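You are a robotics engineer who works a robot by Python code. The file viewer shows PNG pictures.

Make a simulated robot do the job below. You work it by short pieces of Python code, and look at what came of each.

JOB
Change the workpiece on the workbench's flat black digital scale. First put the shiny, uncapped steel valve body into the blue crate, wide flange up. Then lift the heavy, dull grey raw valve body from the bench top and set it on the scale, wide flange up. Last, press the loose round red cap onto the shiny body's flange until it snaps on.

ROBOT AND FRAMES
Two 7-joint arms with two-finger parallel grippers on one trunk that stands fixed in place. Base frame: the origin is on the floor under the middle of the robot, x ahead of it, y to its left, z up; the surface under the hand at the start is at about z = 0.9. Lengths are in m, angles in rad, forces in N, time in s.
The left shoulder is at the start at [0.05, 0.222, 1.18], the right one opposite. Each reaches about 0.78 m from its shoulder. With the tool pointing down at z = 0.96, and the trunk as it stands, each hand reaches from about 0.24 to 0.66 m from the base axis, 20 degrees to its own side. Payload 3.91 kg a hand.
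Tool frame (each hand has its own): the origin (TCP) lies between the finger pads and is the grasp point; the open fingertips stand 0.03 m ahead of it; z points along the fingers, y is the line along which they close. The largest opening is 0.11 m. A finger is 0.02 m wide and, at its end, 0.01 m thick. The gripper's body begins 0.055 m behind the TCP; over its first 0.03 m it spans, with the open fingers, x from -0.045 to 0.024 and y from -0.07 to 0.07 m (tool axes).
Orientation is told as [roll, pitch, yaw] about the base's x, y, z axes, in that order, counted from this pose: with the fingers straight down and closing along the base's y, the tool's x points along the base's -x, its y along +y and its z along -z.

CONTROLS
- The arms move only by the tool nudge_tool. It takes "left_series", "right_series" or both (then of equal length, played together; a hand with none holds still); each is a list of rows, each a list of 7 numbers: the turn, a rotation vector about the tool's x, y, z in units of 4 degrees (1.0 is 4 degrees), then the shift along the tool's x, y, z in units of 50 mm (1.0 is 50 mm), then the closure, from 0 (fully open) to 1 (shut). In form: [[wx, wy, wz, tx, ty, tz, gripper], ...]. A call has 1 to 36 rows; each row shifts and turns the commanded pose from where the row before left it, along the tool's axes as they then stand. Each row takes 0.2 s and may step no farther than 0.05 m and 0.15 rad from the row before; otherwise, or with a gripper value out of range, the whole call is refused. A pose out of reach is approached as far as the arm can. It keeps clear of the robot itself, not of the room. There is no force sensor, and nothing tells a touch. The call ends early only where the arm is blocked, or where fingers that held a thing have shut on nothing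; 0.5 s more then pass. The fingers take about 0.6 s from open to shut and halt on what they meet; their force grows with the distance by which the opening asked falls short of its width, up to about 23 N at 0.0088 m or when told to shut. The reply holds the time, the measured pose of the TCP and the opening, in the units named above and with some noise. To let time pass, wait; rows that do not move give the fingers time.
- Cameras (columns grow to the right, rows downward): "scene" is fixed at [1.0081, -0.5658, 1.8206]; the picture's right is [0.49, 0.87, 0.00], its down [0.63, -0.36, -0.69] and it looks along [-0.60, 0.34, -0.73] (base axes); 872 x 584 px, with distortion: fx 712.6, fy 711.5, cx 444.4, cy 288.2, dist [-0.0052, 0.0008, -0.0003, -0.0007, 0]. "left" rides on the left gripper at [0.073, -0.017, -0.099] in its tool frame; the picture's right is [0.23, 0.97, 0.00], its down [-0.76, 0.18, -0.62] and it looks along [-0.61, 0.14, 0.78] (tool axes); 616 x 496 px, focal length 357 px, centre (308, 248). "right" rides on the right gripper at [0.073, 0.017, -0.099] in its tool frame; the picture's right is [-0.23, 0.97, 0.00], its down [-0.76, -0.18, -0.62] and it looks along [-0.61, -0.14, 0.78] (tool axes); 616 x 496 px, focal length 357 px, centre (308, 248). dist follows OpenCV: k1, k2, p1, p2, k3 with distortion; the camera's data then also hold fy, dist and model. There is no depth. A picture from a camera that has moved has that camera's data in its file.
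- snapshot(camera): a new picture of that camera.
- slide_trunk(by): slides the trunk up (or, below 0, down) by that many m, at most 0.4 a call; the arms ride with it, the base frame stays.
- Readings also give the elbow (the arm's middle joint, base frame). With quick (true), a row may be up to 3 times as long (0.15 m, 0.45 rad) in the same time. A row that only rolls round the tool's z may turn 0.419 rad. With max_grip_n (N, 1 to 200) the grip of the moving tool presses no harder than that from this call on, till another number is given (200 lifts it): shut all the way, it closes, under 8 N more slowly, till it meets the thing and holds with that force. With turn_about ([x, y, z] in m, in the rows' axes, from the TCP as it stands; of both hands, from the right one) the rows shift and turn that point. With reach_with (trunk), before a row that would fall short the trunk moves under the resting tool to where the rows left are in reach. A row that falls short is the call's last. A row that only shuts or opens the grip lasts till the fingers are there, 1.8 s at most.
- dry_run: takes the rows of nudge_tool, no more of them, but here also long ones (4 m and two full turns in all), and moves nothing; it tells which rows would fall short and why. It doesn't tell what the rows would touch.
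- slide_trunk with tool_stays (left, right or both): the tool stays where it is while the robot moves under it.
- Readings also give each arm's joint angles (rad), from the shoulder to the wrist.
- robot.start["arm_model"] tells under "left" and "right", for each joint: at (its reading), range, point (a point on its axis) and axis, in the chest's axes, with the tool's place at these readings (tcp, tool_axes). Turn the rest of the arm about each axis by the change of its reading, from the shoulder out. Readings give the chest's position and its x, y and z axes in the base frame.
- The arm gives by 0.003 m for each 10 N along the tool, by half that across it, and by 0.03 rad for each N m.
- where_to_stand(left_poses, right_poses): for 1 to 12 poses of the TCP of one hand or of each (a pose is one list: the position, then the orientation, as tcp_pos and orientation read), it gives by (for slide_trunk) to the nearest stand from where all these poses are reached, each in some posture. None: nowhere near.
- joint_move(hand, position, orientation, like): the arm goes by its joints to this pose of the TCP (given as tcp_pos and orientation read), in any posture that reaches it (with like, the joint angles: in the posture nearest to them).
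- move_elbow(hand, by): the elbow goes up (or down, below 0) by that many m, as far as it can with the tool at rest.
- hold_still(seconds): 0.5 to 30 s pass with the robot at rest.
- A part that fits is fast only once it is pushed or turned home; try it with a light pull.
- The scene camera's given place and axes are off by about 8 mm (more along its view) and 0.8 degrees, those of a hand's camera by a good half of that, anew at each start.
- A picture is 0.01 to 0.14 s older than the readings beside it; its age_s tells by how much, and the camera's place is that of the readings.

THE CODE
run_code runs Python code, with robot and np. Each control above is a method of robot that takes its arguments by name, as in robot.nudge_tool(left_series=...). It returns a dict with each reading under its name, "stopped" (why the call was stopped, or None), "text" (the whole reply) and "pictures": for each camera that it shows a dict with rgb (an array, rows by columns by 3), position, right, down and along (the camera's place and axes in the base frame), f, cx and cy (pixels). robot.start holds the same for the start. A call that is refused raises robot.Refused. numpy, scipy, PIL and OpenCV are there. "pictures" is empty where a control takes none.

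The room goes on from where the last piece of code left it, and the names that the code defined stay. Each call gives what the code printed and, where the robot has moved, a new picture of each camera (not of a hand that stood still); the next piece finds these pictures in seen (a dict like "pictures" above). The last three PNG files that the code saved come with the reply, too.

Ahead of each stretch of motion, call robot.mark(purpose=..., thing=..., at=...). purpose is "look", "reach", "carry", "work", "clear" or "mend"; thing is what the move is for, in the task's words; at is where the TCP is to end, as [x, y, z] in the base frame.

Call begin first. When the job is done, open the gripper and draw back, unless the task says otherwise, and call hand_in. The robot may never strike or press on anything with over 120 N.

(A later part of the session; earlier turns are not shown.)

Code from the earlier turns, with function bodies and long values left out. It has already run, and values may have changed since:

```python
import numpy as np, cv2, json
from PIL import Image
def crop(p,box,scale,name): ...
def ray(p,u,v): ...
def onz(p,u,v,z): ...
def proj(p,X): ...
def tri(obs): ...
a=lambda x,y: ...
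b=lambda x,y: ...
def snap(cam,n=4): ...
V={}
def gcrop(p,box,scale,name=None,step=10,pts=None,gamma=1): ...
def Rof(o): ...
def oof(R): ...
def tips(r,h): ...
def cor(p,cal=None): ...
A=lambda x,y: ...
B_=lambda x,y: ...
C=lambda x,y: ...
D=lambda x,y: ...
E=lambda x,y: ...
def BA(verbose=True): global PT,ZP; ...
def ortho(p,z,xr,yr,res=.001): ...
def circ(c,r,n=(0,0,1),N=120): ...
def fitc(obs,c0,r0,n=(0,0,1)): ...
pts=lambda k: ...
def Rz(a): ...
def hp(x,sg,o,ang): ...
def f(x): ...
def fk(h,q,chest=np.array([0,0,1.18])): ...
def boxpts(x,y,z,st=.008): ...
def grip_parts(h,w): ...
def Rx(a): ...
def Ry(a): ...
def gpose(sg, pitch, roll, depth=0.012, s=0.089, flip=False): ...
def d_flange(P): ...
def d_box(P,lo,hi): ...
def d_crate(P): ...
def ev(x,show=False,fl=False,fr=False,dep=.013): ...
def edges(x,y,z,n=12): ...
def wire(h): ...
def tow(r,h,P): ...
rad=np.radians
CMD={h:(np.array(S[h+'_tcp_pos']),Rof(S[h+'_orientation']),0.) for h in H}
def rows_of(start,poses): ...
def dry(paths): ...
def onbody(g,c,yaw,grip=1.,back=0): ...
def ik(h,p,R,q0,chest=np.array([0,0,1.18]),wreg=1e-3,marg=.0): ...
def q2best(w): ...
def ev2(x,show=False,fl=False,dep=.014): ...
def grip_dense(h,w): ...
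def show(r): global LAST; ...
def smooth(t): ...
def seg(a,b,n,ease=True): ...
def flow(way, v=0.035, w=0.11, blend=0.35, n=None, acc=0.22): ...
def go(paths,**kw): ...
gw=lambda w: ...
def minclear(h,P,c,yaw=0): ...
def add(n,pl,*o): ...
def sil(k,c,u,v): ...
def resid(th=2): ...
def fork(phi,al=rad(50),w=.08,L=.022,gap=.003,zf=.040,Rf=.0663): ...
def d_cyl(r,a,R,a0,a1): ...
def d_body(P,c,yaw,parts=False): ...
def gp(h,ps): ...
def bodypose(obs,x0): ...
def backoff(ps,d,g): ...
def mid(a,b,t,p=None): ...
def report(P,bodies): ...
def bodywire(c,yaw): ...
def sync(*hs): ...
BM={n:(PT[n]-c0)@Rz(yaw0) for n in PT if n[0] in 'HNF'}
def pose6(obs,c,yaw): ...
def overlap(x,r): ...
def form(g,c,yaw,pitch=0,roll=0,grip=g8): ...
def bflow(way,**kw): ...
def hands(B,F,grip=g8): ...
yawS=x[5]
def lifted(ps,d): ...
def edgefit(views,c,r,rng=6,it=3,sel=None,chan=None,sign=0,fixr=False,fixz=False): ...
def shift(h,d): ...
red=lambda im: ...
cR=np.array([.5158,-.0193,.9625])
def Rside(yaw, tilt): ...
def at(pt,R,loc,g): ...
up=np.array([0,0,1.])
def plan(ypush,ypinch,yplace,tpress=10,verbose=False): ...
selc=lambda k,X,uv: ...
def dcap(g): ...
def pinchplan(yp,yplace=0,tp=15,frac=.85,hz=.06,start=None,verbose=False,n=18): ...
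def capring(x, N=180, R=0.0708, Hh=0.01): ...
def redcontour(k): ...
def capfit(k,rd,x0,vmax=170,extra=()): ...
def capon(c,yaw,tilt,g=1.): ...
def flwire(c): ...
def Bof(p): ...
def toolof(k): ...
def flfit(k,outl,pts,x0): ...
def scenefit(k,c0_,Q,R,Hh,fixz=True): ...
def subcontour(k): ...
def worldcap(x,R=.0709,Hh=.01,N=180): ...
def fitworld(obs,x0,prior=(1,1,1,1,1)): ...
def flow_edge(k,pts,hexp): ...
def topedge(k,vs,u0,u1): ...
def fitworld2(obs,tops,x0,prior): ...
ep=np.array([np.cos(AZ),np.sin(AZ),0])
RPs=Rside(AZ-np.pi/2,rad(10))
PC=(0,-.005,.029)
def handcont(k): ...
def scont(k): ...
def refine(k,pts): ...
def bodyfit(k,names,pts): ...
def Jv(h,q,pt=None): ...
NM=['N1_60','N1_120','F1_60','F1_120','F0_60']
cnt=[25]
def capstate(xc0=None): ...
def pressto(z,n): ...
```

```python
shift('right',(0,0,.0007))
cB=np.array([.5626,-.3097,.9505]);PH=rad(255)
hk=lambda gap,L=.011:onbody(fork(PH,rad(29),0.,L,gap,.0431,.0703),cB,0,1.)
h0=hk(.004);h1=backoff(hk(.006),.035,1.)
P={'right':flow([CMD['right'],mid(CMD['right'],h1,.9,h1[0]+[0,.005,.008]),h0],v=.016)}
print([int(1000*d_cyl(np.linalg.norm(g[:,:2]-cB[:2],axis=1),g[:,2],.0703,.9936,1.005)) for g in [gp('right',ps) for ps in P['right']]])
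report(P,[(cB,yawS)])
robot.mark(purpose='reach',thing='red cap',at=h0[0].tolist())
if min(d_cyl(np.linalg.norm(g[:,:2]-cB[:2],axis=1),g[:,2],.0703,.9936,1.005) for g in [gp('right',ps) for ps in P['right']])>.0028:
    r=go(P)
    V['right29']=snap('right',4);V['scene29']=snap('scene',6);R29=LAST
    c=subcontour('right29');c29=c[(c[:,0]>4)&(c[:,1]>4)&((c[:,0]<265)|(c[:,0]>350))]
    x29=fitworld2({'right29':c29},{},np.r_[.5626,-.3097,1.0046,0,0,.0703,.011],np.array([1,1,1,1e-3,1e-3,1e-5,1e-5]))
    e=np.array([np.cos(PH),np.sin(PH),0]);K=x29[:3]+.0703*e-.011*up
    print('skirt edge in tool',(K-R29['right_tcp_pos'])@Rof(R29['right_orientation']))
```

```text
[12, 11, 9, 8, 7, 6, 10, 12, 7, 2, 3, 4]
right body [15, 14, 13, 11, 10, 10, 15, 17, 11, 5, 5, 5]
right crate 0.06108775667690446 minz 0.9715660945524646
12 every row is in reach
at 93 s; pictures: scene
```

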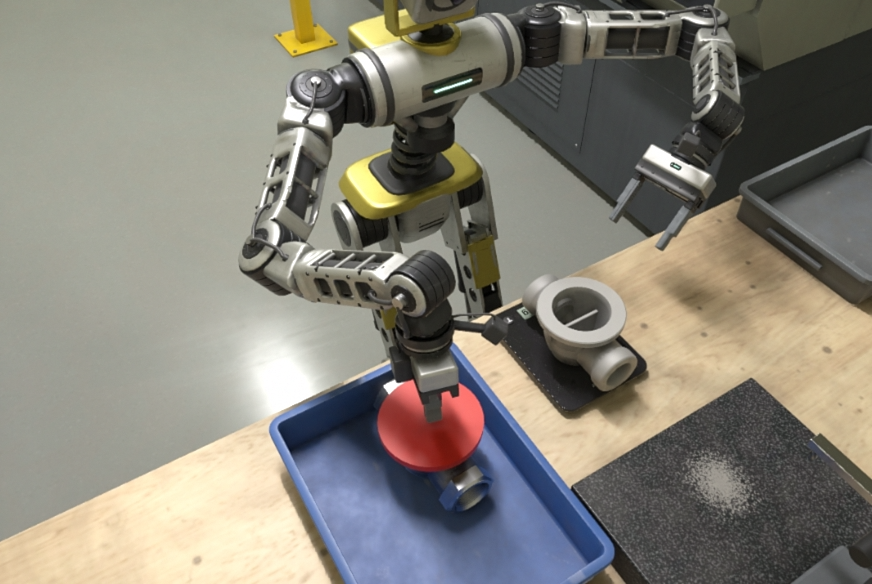

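```python
P={'right':flow([CMD['right'],mid(CMD['right'],h1,.9,h1[0]+[0,-.003,.014]),h0],v=.016)}
cl=[d_cyl(np.linalg.norm(g[:,:2]-cB[:2],axis=1),g[:,2],.0703,.9936,1.005) for g in [gp('right',ps) for ps in P['right']]];print(np.round(cl,3))
robot.mark(purpose='reach',thing='red cap',at=h0[0].tolist())
if min(cl)>.0028:
    r=go(P)
    V['right29']=snap('right',4);V['scene29']=snap('scene',6);R29=LAST
    c=subcontour('right29');c29=c[(c[:,0]>4)&(c[:,1]>4)&((c[:,0]<265)|(c[:,0]>350))]
    x29=fitworld2({'right29':c29},{},np.r_[.5626,-.3097,1.0046,0,0,.0703,.011],np.array([1,1,1,1e-3,1e-3,1e-5,1e-5]))
    e=np.array([np.cos(PH),np.sin(PH),0]);K=x29[:3]+.0703*e-.011*up
    print('skirt edge in tool',(K-R29['right_tcp_pos'])@Rof(R29['right_orientation']))
```

```text
[0.013 0.012 0.012 0.011 0.01  0.011 0.015 0.02  0.018 0.009 0.004 0.004
 0.004]
stopped: None t 95.8 chest [-0.0009, 0.0001, 1.1788]
left [0.4572, 0.1467, 1.0736] w 0.0787 err [ 0.0018 -0.0007 -0.0002] [-0.005 -0.001 -0.   ] q [1.611, 1.077, -1.553, 1.859, 2.136, -0.935, 2.395] elb [0.2088, 0.475, 1.1867]
right [0.5396, -0.3975, 1.002] w 0.0 err [ 0.0006  0.0002 -0.0007] [-0.001  0.001 -0.002] q [1.065, 0.824, -0.518, 0.983, 1.405, -1.777, 1.834] elb [0.2423, -0.4338, 1.0935]
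["right joints allow a turn about the tool's z of: [1.222, -4.712]"]
['right29'] cap top [ 0.562  -0.3095  1.0058  0.     -0.0002  0.0703  0.011 ] 0.22
skirt edge in tool [ 0.0145 -0.0012  0.0162]
at 96 s; pictures: scene, right
```

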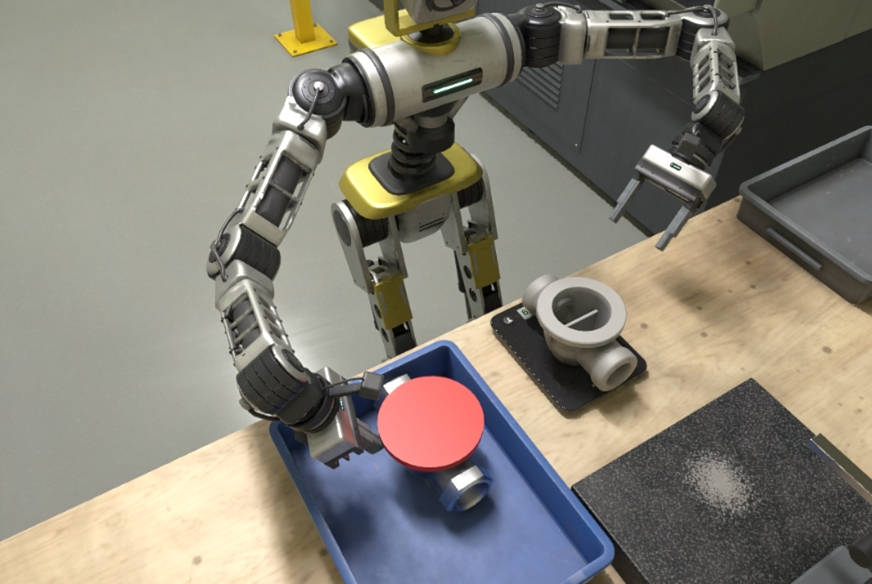

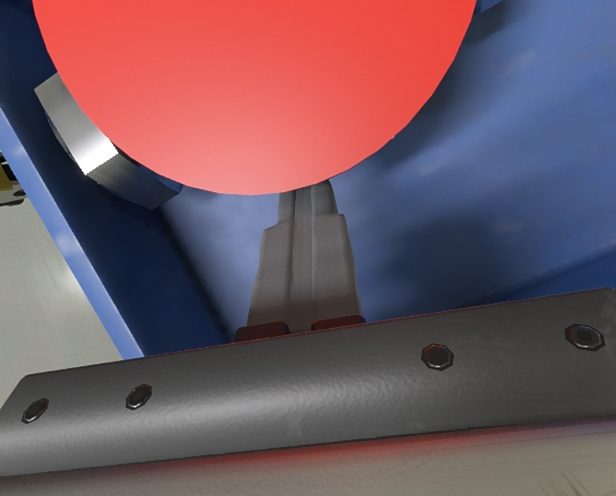

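```python
a_=lifted(CMD['right'],.0044*CMD['right'][1][:,0]);b_=lifted(a_,.005*up)
robot.mark(purpose='work',thing='red cap',at=b_[0].tolist())
r=go({'right':flow([CMD['right'],a_,b_],n=6)})
V['right30']=snap('right',4);V['scene30']=snap('scene',6);R30=LAST
c=subcontour('right30');c30=c[(c[:,0]>4)&(c[:,1]>4)&((c[:,0]<265)|(c[:,0]>350))]
x30=fitworld2({'right30':c30},{},np.r_[.5626,-.3097,1.0046,0,0,.0703,.011],np.array([1,1,1,1e-3,1e-3,1e-5,1e-5]))
K=x30[:3]+.0703*e-.011*up;print('skirt edge in tool',(K-R30['right_tcp_pos'])@Rof(R30['right_orientation']))
for k in('scene29','scene30'): fitworld2({k:subcontour(k)},{},np.r_[.562,-.31,1.0046,0,0,.0703,.011],np.array([1,1,1e-5,1,1,1,1e-5]))
gcrop(np.clip(128+2*(V['scene30']['rgb'].astype(float)-V['scene29']['rgb']),0,255).astype(np.uint8),(330,350,510,520),5,'a.png')
```

```text
stopped: None t 97.2 chest [-0.0009, -0.0002, 1.1788]
left [0.4572, 0.1464, 1.0737] w 0.0787 err [ 0.0018 -0.001  -0.0001] [-0.005 -0.001 -0.   ] q [1.611, 1.077, -1.553, 1.859, 2.136, -0.935, 2.395] elb [0.2088, 0.475, 1.1867]
right [0.5371, -0.3962, 1.0094] w 0.0 err [-0.0029 -0.0022 -0.0004] [-0.002  0.001 -0.002] q [1.072, 0.826, -0.517, 1.0, 1.407, -1.789, 1.854] elb [0.2448, -0.4349, 1.096]
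["right joints allow a turn about the tool's z of: [1.222, -4.712]"]
['right30'] cap top [ 0.5634 -0.3085  1.008  -0.0288 -0.0001  0.0703  0.011 ] 0.24
skirt edge in tool [0.0126 0.0026 0.0211]
['scene29'] cap top [ 0.5609 -0.3085  1.0046  0.0149  0.0001  0.0701  0.011 ] 0.33
['scene30'] cap top [ 0.5601 -0.3071  1.0046 -0.0183  0.0144  0.0703  0.011 ] 0.34
at 97 s; pictures: scene, right, a.png
```

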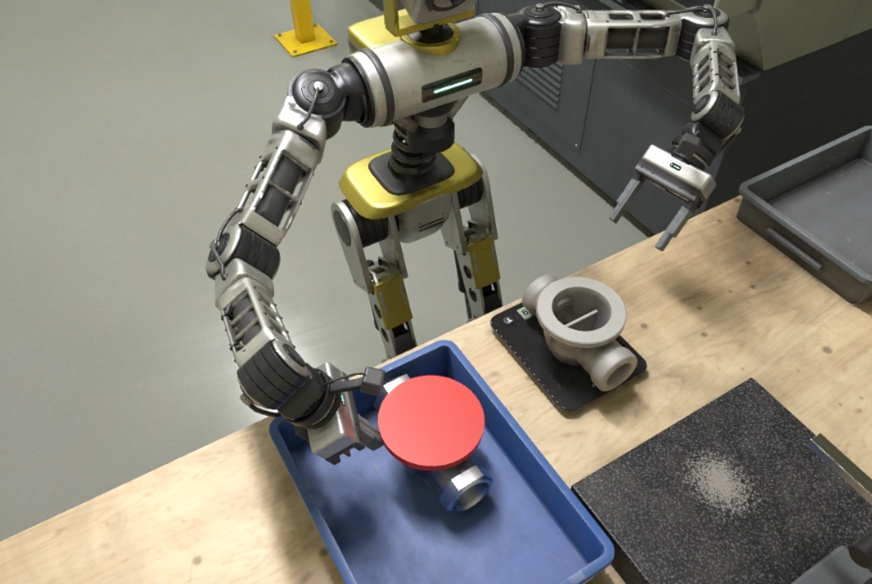

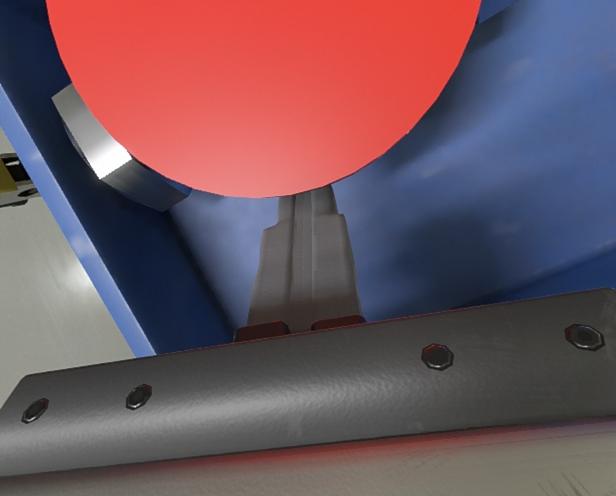

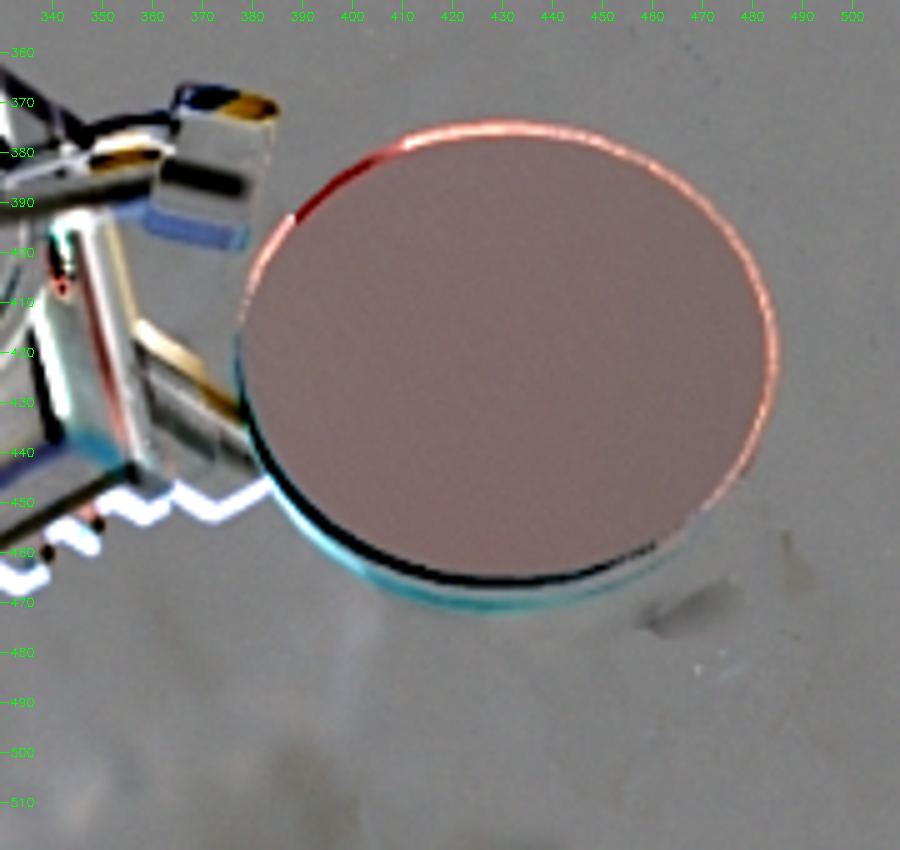

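```python
for ks,k,ch,rd in(('scene29','right29',c29,R29),('scene30','right30',c30,R30)):
    x=fitworld2({ks:subcontour(ks),k:ch[::2]},{},np.r_[.562,-.31,1.005,0,0,.0703,.011],np.array([1,1,1,1,1,1e-5,1e-5]))
    T=toolof(k);Pw=worldcap(x,x[5],x[6],360)[360:]
    for q in(rd,T):
        Q=(Pw-q['right_tcp_pos'])@Rof(q['right_orientation']);print('  nearest skirt point in tool',Q[Q[:,0].argmin()])
b29=bodyfit('right29',['N1_60','N1_120','N0_120'],[(34,90),(84,175),(118,153)])
b30=bodyfit('right30',['N1_60','N1_120','N0_120'],[(51,98),(99,180),(132,159)])
i1=gcrop(V['scene29'],(345,400,415,470),9,gamma=.6);i2=gcrop(V['scene30'],(345,400,415,470),9,gamma=.6);Image.fromarray(np.hstack([i1,i2])).save('a.png')
```

```text
['scene29', 'right29'] cap top [ 0.5618 -0.3095  1.0067  0.0127 -0.0173  0.0703  0.011 ] 0.27
  nearest skirt point in tool [ 0.0145 -0.0024  0.0166]
  nearest skirt point in tool [ 0.0127 -0.0025  0.0175]
['scene30', 'right30'] cap top [ 0.5632 -0.3085  1.009  -0.0171 -0.0201  0.0703  0.011 ] 0.37
  nearest skirt point in tool [0.0133 0.0014 0.0194]
  nearest skirt point in tool [ 0.0106 -0.0024  0.018 ]
flange top [ 0.5614 -0.3097  1.0017  0.0328] [ 0.  -0.3  0.8  0.3 -0.8  0. ]
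flange top [ 0.5622 -0.3089  1.0001  0.0354] [-0.1 -0.3  0.9  0.1 -0.8  0.2]
at 97 s; pictures: a.png
```

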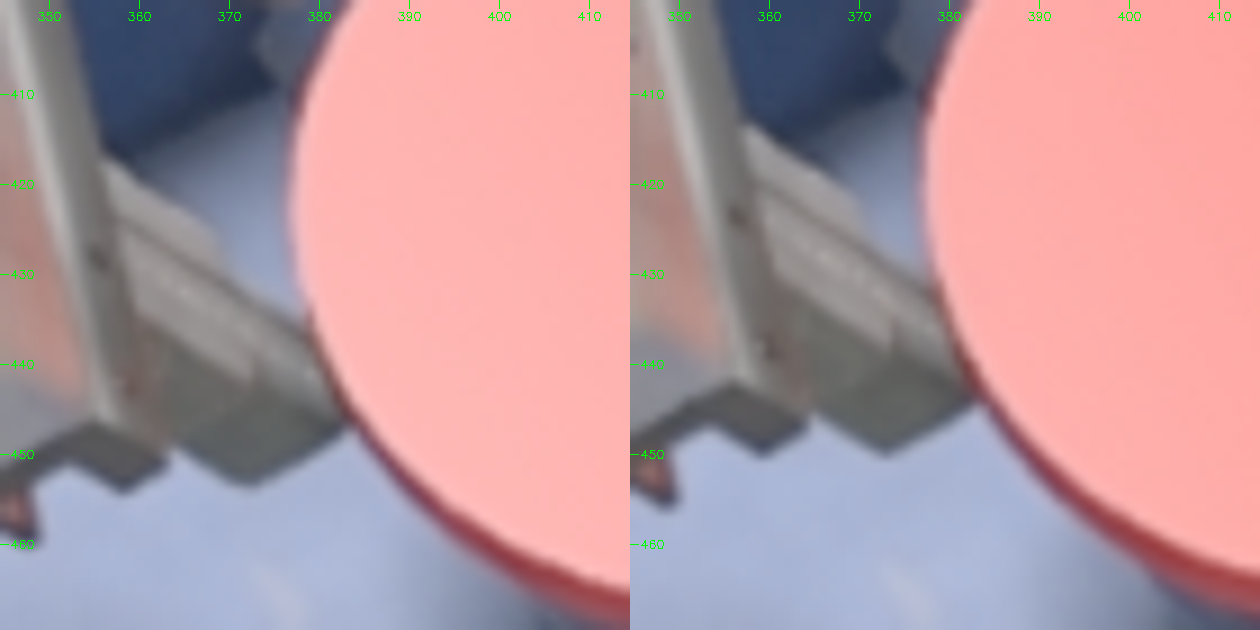

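```python
h2=backoff(hk(.007),.03,1.)
robot.mark(purpose='clear',thing='red cap',at=h2[0].tolist())
r=go({'right':flow([CMD['right'],hk(.004,.007),h2],n=6)})
V['right31']=snap('right',4);V['scene31']=snap('scene',6);R31=LAST
for k in('scene29','scene30','scene31'): fitworld2({k:subcontour(k)},{},np.r_[.562,-.31,1.0046,0,0,.0703,.011],np.array([1,1,1e-5,1,1,1,1e-5]))
gcrop(np.clip(128+2*(V['scene31']['rgb'].astype(float)-V['scene29']['rgb']),0,255).astype(np.uint8),(330,350,510,520),5,'a.png')
```

```text
stopped: None t 98.7 chest [-0.0009, 0.0002, 1.1788]
left [0.4571, 0.1467, 1.0736] w 0.0787 err [ 0.0017 -0.0007 -0.0002] [-0.006 -0.001 -0.   ] q [1.611, 1.077, -1.553, 1.859, 2.136, -0.935, 2.395] elb [0.2088, 0.475, 1.1867]
right [0.5345, -0.4144, 1.028] w 0.0 err [-0.0001 -0.0001  0.0006] [-0.003  0.001  0.001] q [1.131, 0.84, -0.515, 0.937, 1.398, -1.836, 1.808] elb [0.242, -0.4371, 1.1072]
["right joints allow a turn about the tool's z of: [1.222, -4.712]"]
['scene29'] cap top [ 0.5609 -0.3085  1.0046  0.0149  0.0001  0.0701  0.011 ] 0.33
['scene30'] cap top [ 0.5601 -0.3071  1.0046 -0.0183  0.0144  0.0703  0.011 ] 0.34
['scene31'] cap top [ 0.5605 -0.3078  1.0046  0.0159  0.0026  0.0702  0.011 ] 0.31
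at 99 s; pictures: scene, right, a.png
```

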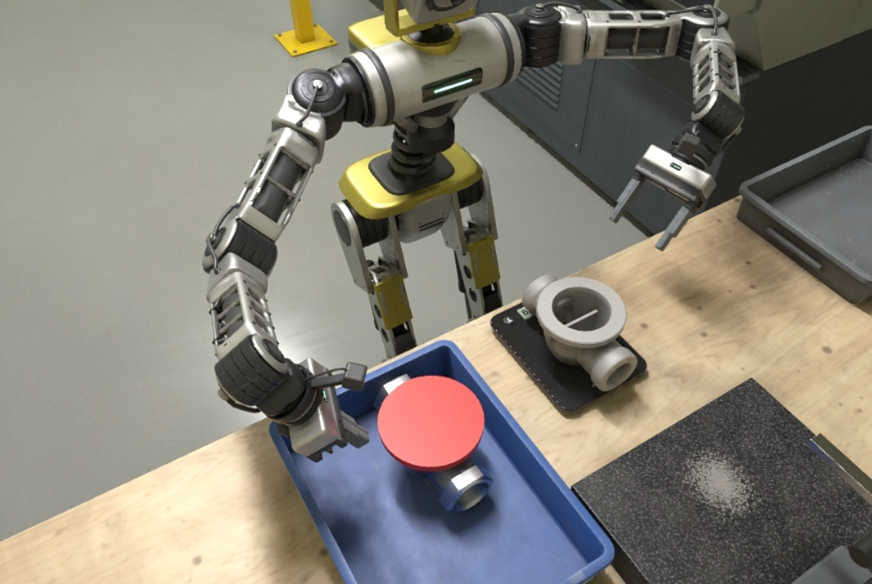

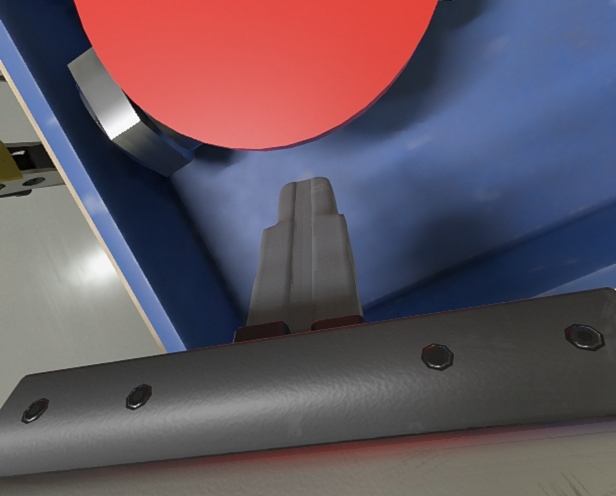

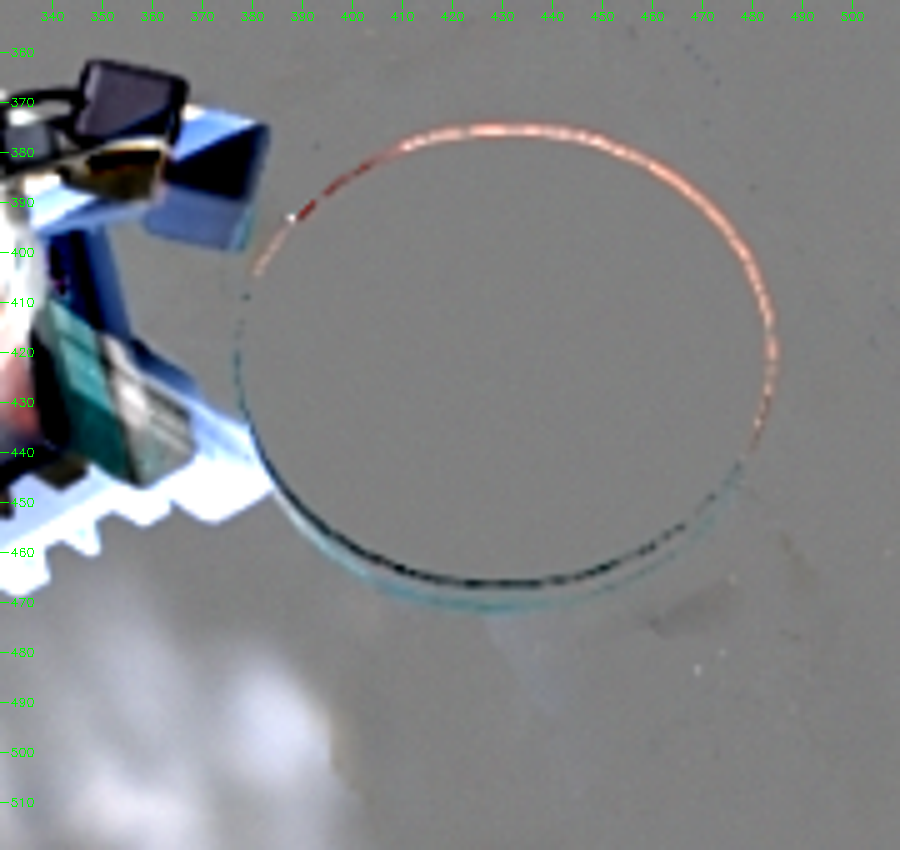

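```python
hov=at(np.r_[.5622,-.3092,1.019],RPs,PC,1.);dn=at(np.r_[.5622,-.3092,.997],RPs,PC,1.)
P={'right':flow([CMD['right'],mid(CMD['right'],hov,.3,CMD['right'][0]+[.003,.012,.03]),lifted(hov,.006*up-.012*ep),hov],v=.018)}
cl=[d_cyl(np.linalg.norm(g[:,:2]-cB[:2],axis=1),g[:,2],.0703,.9936,1.006) for g in [gp('right',ps) for ps in P['right']]];print(np.round(cl,3))
assert min(cl)>.006
robot.mark(purpose='mend',thing='red cap',at=hov[0].tolist())
r=go(P);cnt[0]=31;capstate()
robot.mark(purpose='work',thing='red cap',at=at(np.r_[.5622,-.3092,1.004],RPs,PC,1.)[0].tolist())
r=pressto(.988,9);capstate()
```

```text
[0.014 0.016 0.025 0.021 0.018 0.018 0.017 0.017 0.013 0.011]
stopped: None t 101.1 chest [0.0002, 0.0001, 1.1801]
left [0.4572, 0.1467, 1.0735] w 0.0787 err [ 0.0018 -0.0007 -0.0003] [-0.005 -0.001 -0.   ] q [1.609, 1.077, -1.553, 1.859, 2.136, -0.934, 2.393] elb [0.2078, 0.4737, 1.1875]
right [0.5603, -0.3097, 1.0469] w 0.0 err [-0.0018 -0.0005 -0.0015] [0.004 0.004 0.004] q [1.283, 0.702, -0.874, 1.311, 1.086, -1.85, 2.244] elb [0.2788, -0.4021, 1.1243]
["right joints allow a turn about the tool's z of: [0.873, -5.236]"]
['right32'] cap top [ 0.5636 -0.3095  1.0039  0.0007  0.0049  0.0703  0.011 ] 0.18
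flange top [ 0.5635 -0.3097  0.9999  0.0335] [-0.2 -0.3  0.3  0.2  0.1  0.2 -0.2 -0.1]
cap - flange [0.0001 0.0002 0.004 ]
stopped: None t 103.0 chest [-0.0021, 0.0007, 1.1815]
left [0.4541, 0.1483, 1.0739] w 0.0787 err [-0.0013  0.0009  0.0001] [-0.005 -0.005  0.001] q [1.607, 1.077, -1.553, 1.859, 2.136, -0.934, 2.393] elb [0.2078, 0.4737, 1.1875]
right [0.5607, -0.3107, 1.0335] w 0.0 err [-0.0014 -0.0015  0.0161] [ 0.002 -0.016  0.001] q [1.244, 0.703, -0.871, 1.319, 1.065, -1.812, 2.246] elb [0.2764, -0.4046, 1.1146]
["right joints allow a turn about the tool's z of: [0.873, -5.236]"]
['right33'] cap top [ 0.5634 -0.3094  1.0053 -0.      0.0052  0.0703  0.011 ] 0.18
flange top [ 0.5633 -0.3093  1.0023  0.0333] [-0.1 -0.2  0.4  0.   0.  -0.6  0.2  0.8 -0.4  0. ]
cap - flange [ 0.0001 -0.      0.0029]
at 103 s; pictures: scene, right
```

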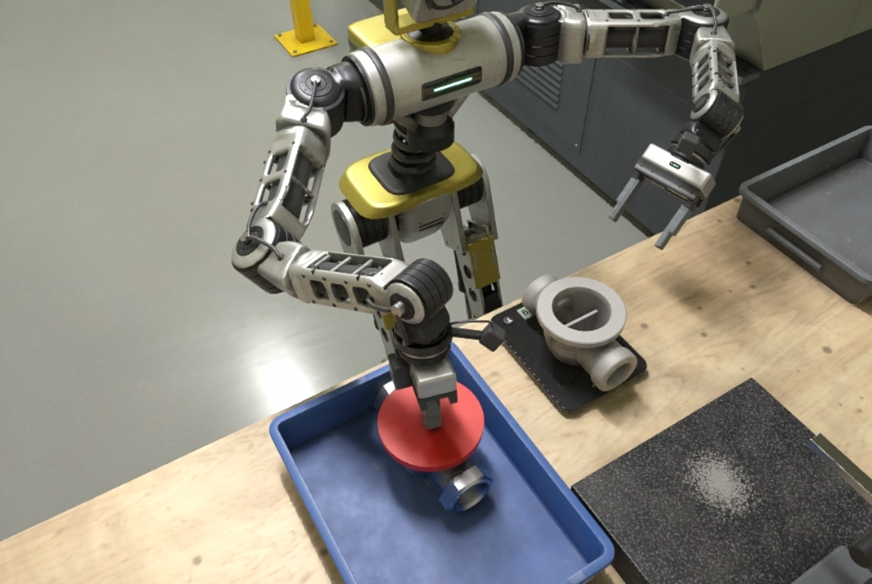

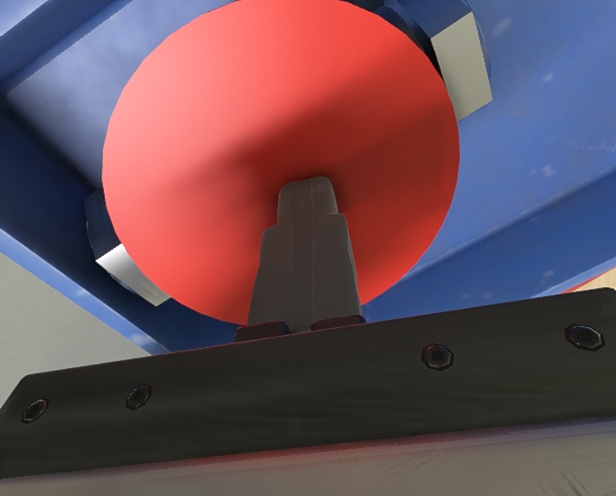

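```python
r=pressto(.979,4);capstate()
if r['stopped'] is not None: sync('right')
robot.mark(purpose='clear',thing='red cap',at=hov[0].tolist())
r=pressto(1.021,6);capstate()
```

```text
stopped: None t 103.9 chest [-0.0035, 0.0016, 1.1801]
left [0.4532, 0.149, 1.0741] w 0.0787 err [-0.0022  0.0016  0.0003] [-0.005 -0.005 -0.004] q [1.607, 1.077, -1.553, 1.859, 2.136, -0.934, 2.393] elb [0.2078, 0.4737, 1.1875]
right [0.5603, -0.3107, 1.0333] w 0.0 err [-0.0018 -0.0015  0.0249] [ 0.001 -0.028  0.   ] q [1.237, 0.709, -0.866, 1.33, 1.061, -1.801, 2.25] elb [0.2768, -0.4054, 1.1141]
["right joints allow a turn about the tool's z of: [0.873, -5.236]"]
['right34'] cap top [ 0.5622 -0.3093  1.0054 -0.0001  0.0043  0.0703  0.011 ] 0.19
flange top [ 0.5622 -0.3093  1.0025  0.0339] [-0.1 -0.1  0.3 -0.   0.1 -0.4  0.1  0.7 -0.3 -0.1]
cap - flange [0.     0.     0.0029]
stopped: None t 105.4 chest [-0.0003, 0.0008, 1.1801]
left [0.4553, 0.1471, 1.0731] w 0.0787 err [-0.0001 -0.0003 -0.0007] [-0.004 -0.001 -0.001] q [1.611, 1.075, -1.553, 1.859, 2.136, -0.935, 2.395] elb [0.2078, 0.4737, 1.1875]
right [0.5615, -0.3104, 1.0506] w 0.0 err [-0.0006 -0.0012  0.0002] [0.006 0.002 0.003] q [1.283, 0.693, -0.855, 1.304, 1.075, -1.864, 2.238] elb [0.281, -0.3994, 1.126]
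["right joints allow a turn about the tool's z of: [0.873, -5.236]"]
['right35'] cap top [ 0.5626 -0.3101  1.0049  0.0016  0.0056  0.0703  0.011 ] 0.17
flange top [ 0.5627 -0.31    1.0022  0.0353] [-0.1 -0.1  0.3  0.1 -0.1  0.5 -0.1 -0.5]
cap - flange [-0.0001 -0.0001  0.0028]
at 105 s; pictures: scene, right
```

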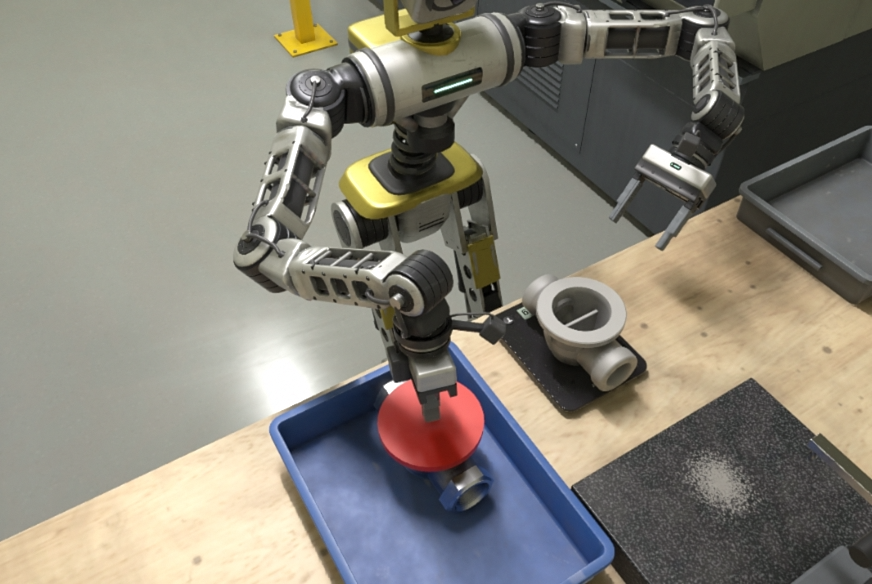

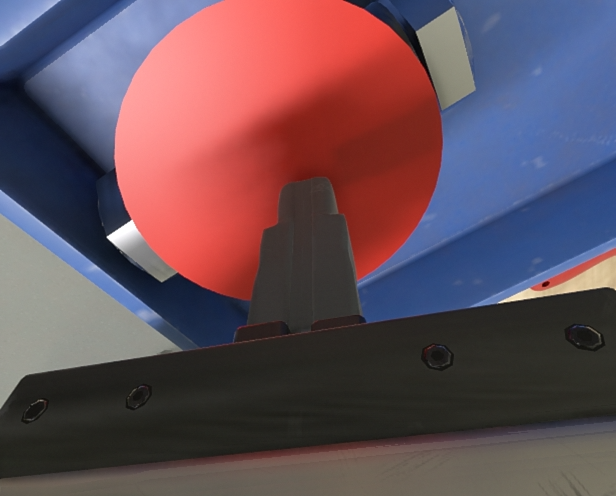

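```python
YT=rad(-45);RT=Rside(YT,rad(32));e=-np.array([np.cos(YT),np.sin(YT),0]);ctop=np.array([.5626,-.3096,1.005])
K=ctop+.0703*e-.011*up;g70=gw(.072)
t0=at(K,RT,(0,-.036+.0045,.029-.012),g70);t1=at(K,RT,(0,-.036+.009,.029+.028),g70)
P={'right':flow([CMD['right'],t1,t0],v=.015,w=.11)}
G=[gp('right',ps) for ps in P['right']]
cl=[d_cyl(np.linalg.norm(g[:,:2]-ctop[:2],axis=1),g[:,2],.0703,.994,1.005) for g in G];print(np.round(cl,3))
report(P,[(cB,yawS),(cR,0)])
ok=min(cl)>.003 and dry(P)['text'].startswith('every') and min(d_crate(g) for g in G)>.01 and min(d_body(g,cB,yawS) for g in G)>.003
if ok:
    robot.mark(purpose='reach',thing='red cap',at=t0[0].tolist())
    r=go(P);V['right36']=snap('right',4);V['scene36']=snap('scene',6);R36=LAST
    gcrop(V['right36'],(120,60,420,340),3.5,'a.png',20,gamma=.8)
```

```text
[0.014 0.014 0.012 0.011 0.008 0.011 0.016 0.013 0.006 0.005 0.005]
right body [17, 17, 15, 14, 12, 16, 20, 17, 8, 6, 6]
right body [177, 171, 162, 153, 146, 133, 123, 119, 119, 120, 120]
right crate 0.03317423613412515 minz 0.9752915454185849
11 every row is in reach
stopped: None t 107.9 chest [-0.001, -0.0005, 1.1793]
left [0.4551, 0.1473, 1.0727] w 0.0787 err [-0.0003 -0.0001 -0.0011] [-0.006 -0.001 -0.001] q [1.611, 1.077, -1.553, 1.859, 2.136, -0.935, 2.395] elb [0.2072, 0.4752, 1.1845]
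right [0.5267, -0.2733, 1.0248] w 0.072 err [ 0.0013 -0.0009 -0.0003] [0.012 0.013 0.021] q [1.107, 0.693, -0.908, 1.749, 0.679, -1.939, 2.988] elb [0.2669, -0.4012, 1.086]
["right joints allow a turn about the tool's z of: [0.0, -6.283]"]
at 108 s; pictures: scene, right, a.png
```

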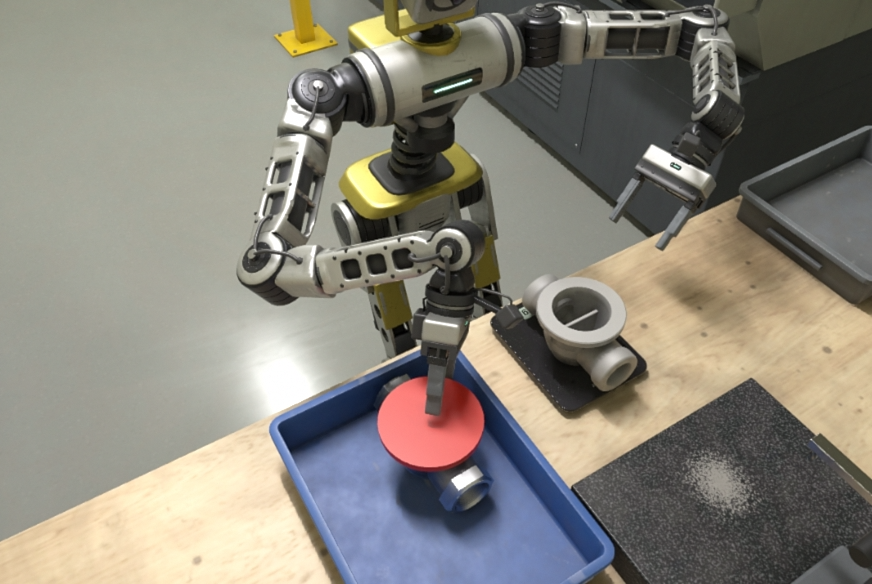

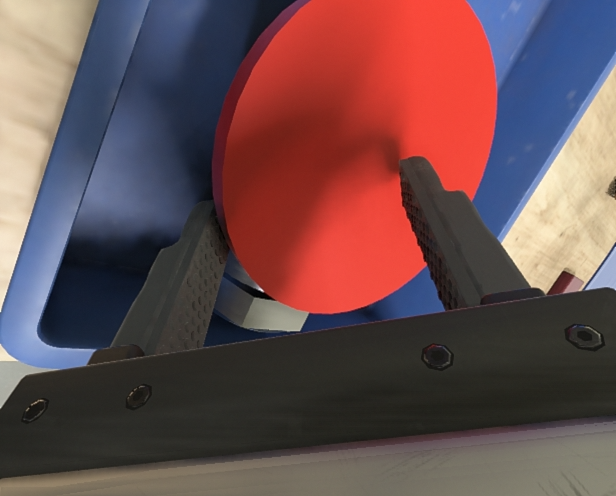

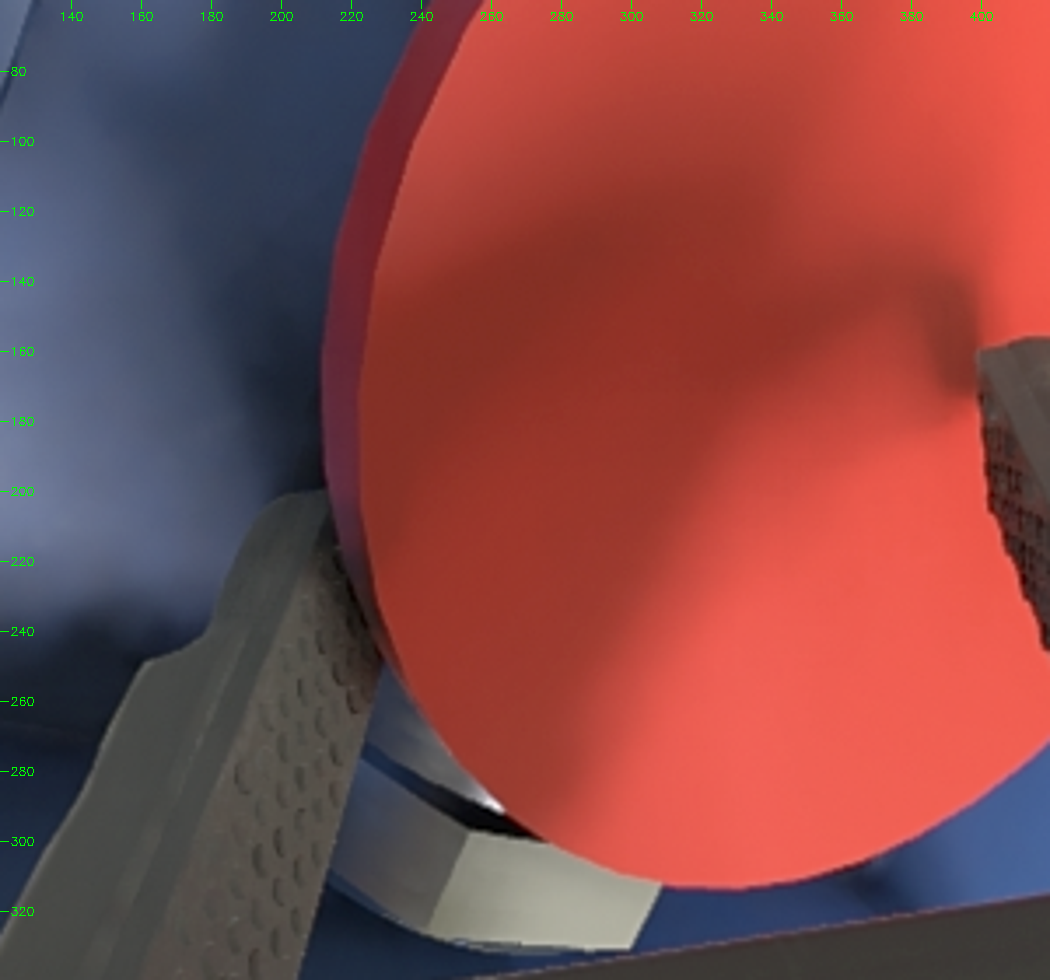

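```python
def skirt(k):
    c=subcontour(k);c=c[(c[:,1]>4)&~((c[:,0]>370)&(c[:,0]<482)&(c[:,1]>150)&(c[:,1]<285))&~((c[:,0]<245)&(c[:,1]>140))]
    x=fitworld2({k:c},{},np.r_[.5626,-.3097,1.0046,0,0,.0703,.011],np.array([1,1,1,1,1,1e-5,1e-5]))
    T=toolof(k);Q=(worldcap(x,x[5],x[6],360)[360:]-T['right_tcp_pos'])@Rof(T['right_orientation']);q=Q[Q[:,1].argmin()];print('skirt in tool',q);return q
sfit=lambda k:fitworld2({k:(lambda c:c[~((c[:,0]>418)&(c[:,0]<460)&(c[:,1]<425))])(subcontour(k))},{},np.r_[.562,-.31,1.0046,0,0,.0703,.011],np.array([1,1,1e-5,1,1,1,1e-5]))
q=skirt('right36');[sfit(k) for k in('scene29','scene31','scene36')]
wc=-2*q[1];print('contact opening',wc);assert .056<wc<.071
robot.mark(purpose='work',thing='red cap',at=(CMD['right'][0]+.005*up).tolist())
r=go({'right':[backoff(CMD['right'],0,gw(wc-.008))]},max_grip_n=1)
V['right37']=snap('right',4);V['scene37']=snap('scene',6);skirt('right37');sfit('scene37')
```

```text
['right36'] cap top [ 0.5625 -0.3091  1.0055 -0.0045 -0.0001  0.0703  0.011 ] 0.14
skirt in tool [-0.0023 -0.0347  0.0165]
['scene29'] cap top [ 0.5608 -0.3085  1.0046  0.0187  0.0021  0.07    0.011 ] 0.45
['scene31'] cap top [ 0.5604 -0.3078  1.0046  0.0197  0.0038  0.0701  0.011 ] 0.38
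['scene36'] cap top [ 0.5609 -0.3083  1.0046  0.0051  0.0066  0.0702  0.011 ] 0.31
contact opening 0.06945847237129625
stopped: None t 113.1 chest [-0.001, -0.0005, 1.1793]
left [0.4551, 0.1474, 1.0726] w 0.0787 err [-0.0003  0.     -0.0012] [-0.006 -0.001 -0.001] q [1.611, 1.077, -1.553, 1.859, 2.136, -0.935, 2.395] elb [0.2072, 0.4752, 1.1845]
right [0.5268, -0.2731, 1.0244] w 0.0687 err [ 0.0014 -0.0007 -0.0007] [0.013 0.017 0.024] q [1.107, 0.691, -0.906, 1.745, 0.682, -1.939, 2.985] elb [0.267, -0.3984, 1.0836]
["right joints allow a turn about the tool's z of: [0.0, -6.283]"]
['right37'] cap top [ 0.5627 -0.3102  1.0056  0.0015  0.0099  0.0703  0.011 ] 0.13
skirt in tool [-0.0024 -0.0333  0.0161]
['scene37'] cap top [ 0.5616 -0.3087  1.0046  0.0069  0.0136  0.0703  0.011 ] 0.35
at 115 s; pictures: scene, right
```

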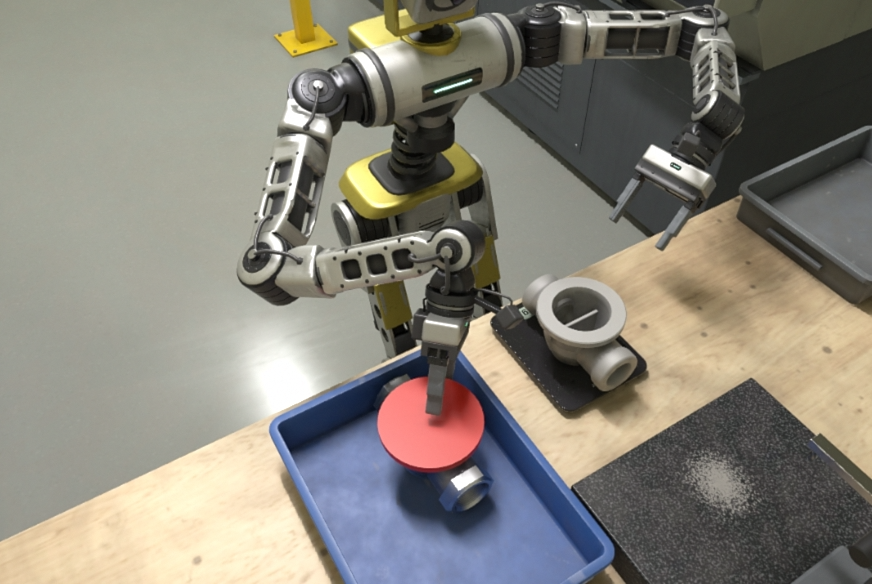

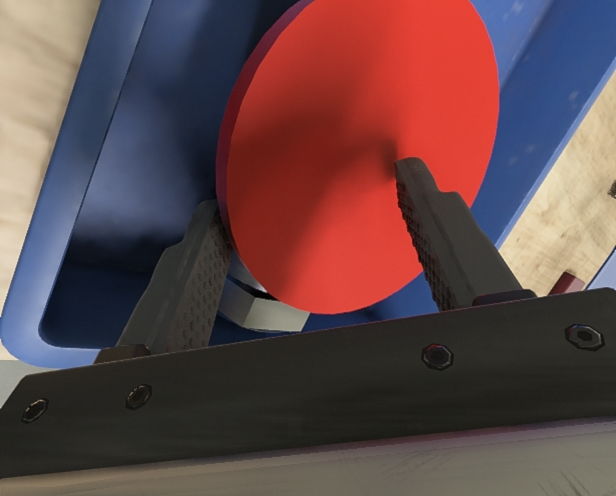

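```python
def diff(a,b,box=(360,360,500,520),s=4): return gcrop(np.clip(128+2*(V[a]['rgb'].astype(float)-V[b]['rgb']),0,255).astype(np.uint8),box,s)
Image.fromarray(np.hstack([diff('scene36','scene29'),diff('scene37','scene36')])).save('a.png')
Image.fromarray(diff('right37','right36',(0,0,616,380),2)).save('b.png')
```

```text
at 115 s; pictures: a.png, b.png
```

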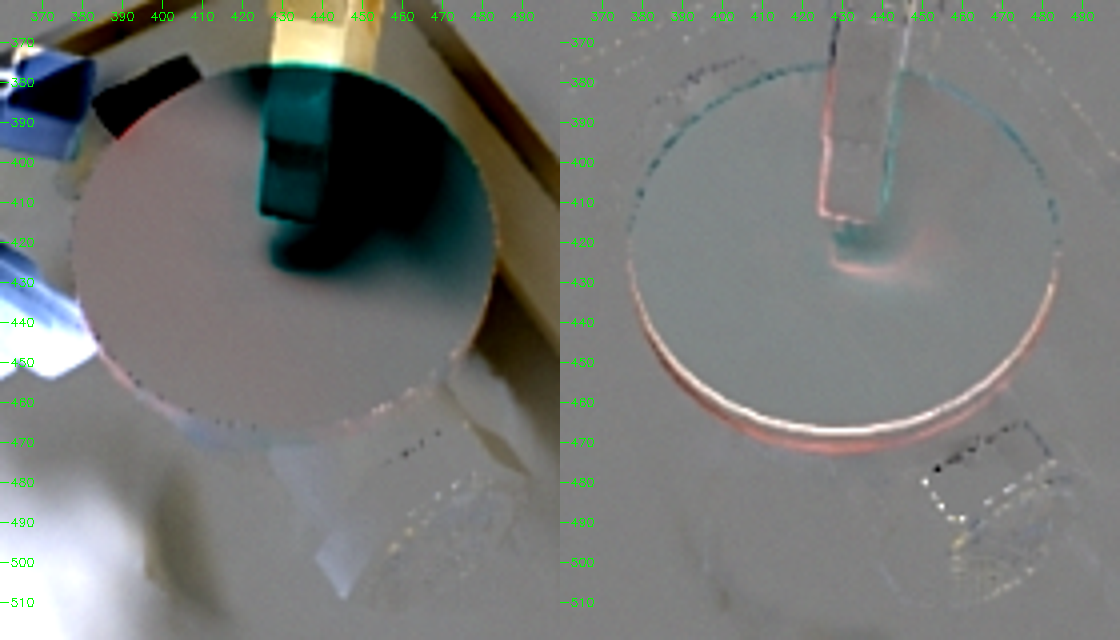

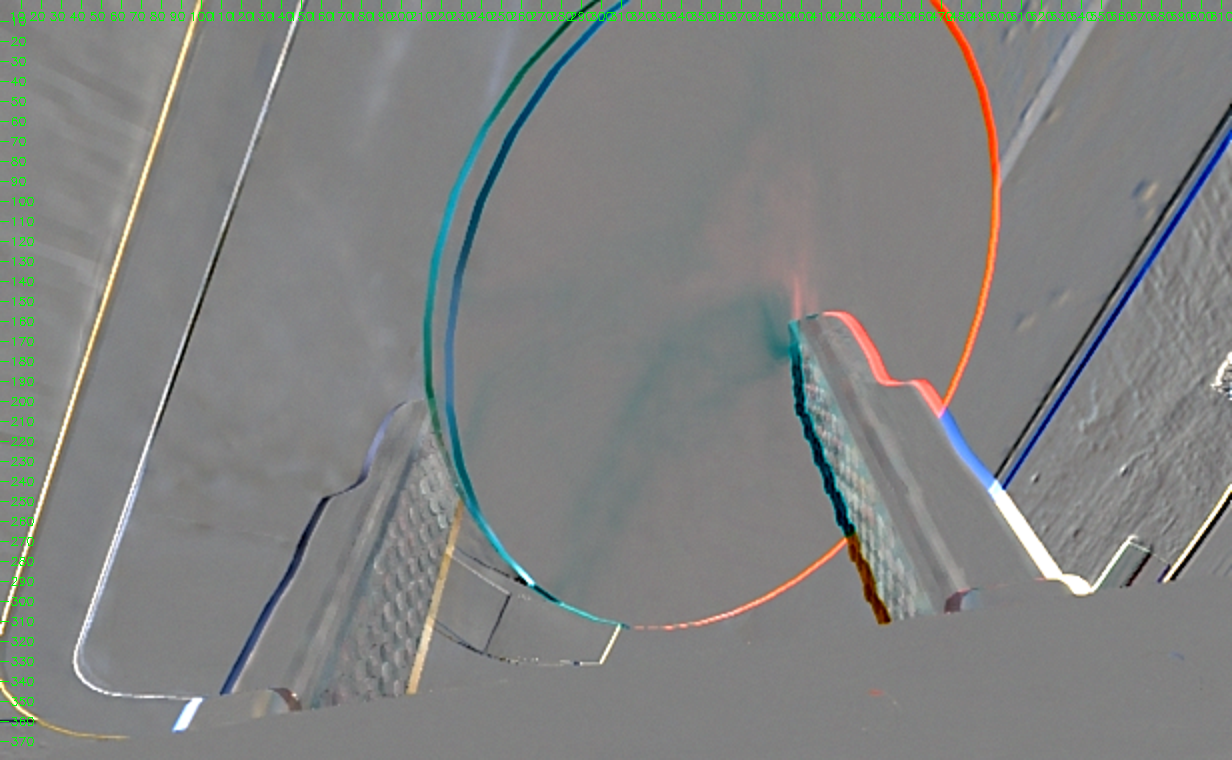

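```python
robot.mark(purpose='clear',thing='red cap',at=[.43,-.33,1.14])
r=go({'right':[backoff(CMD['right'],0,gw(.08))]})
V['right38']=snap('right',4);V['scene38']=snap('scene',6);skirt('right38');sfit('scene36');sfit('scene38')
Image.fromarray(np.hstack([diff('scene38','scene36'),diff('scene31','scene29')])).save('a.png')
```

```text
stopped: None t 115.5 chest [-0.0008, -0.0006, 1.1793]
left [0.4554, 0.1479, 1.0743] w 0.0787 err [-0.      0.0005  0.0005] [-0.004 -0.001 -0.001] q [1.611, 1.077, -1.553, 1.859, 2.136, -0.935, 2.395] elb [0.2072, 0.4752, 1.1845]
right [0.527, -0.2744, 1.0257] w 0.0797 err [ 0.0016 -0.002   0.0006] [0.009 0.01  0.026] q [1.105, 0.696, -0.908, 1.752, 0.675, -1.934, 2.986] elb [0.2698, -0.3991, 1.0853]
["right joints allow a turn about the tool's z of: [0.0, -6.283]"]
['right38'] cap top [ 0.5632 -0.3112  1.0044 -0.0037  0.0028  0.0703  0.011 ] 0.13
skirt in tool [-0.0016 -0.0349  0.0162]
['scene36'] cap top [ 0.5609 -0.3083  1.0046  0.0051  0.0066  0.0702  0.011 ] 0.31
['scene38'] cap top [ 0.5617 -0.3089  1.0046  0.0107  0.0012  0.0702  0.011 ] 0.36
at 116 s; pictures: scene, right, a.png
```

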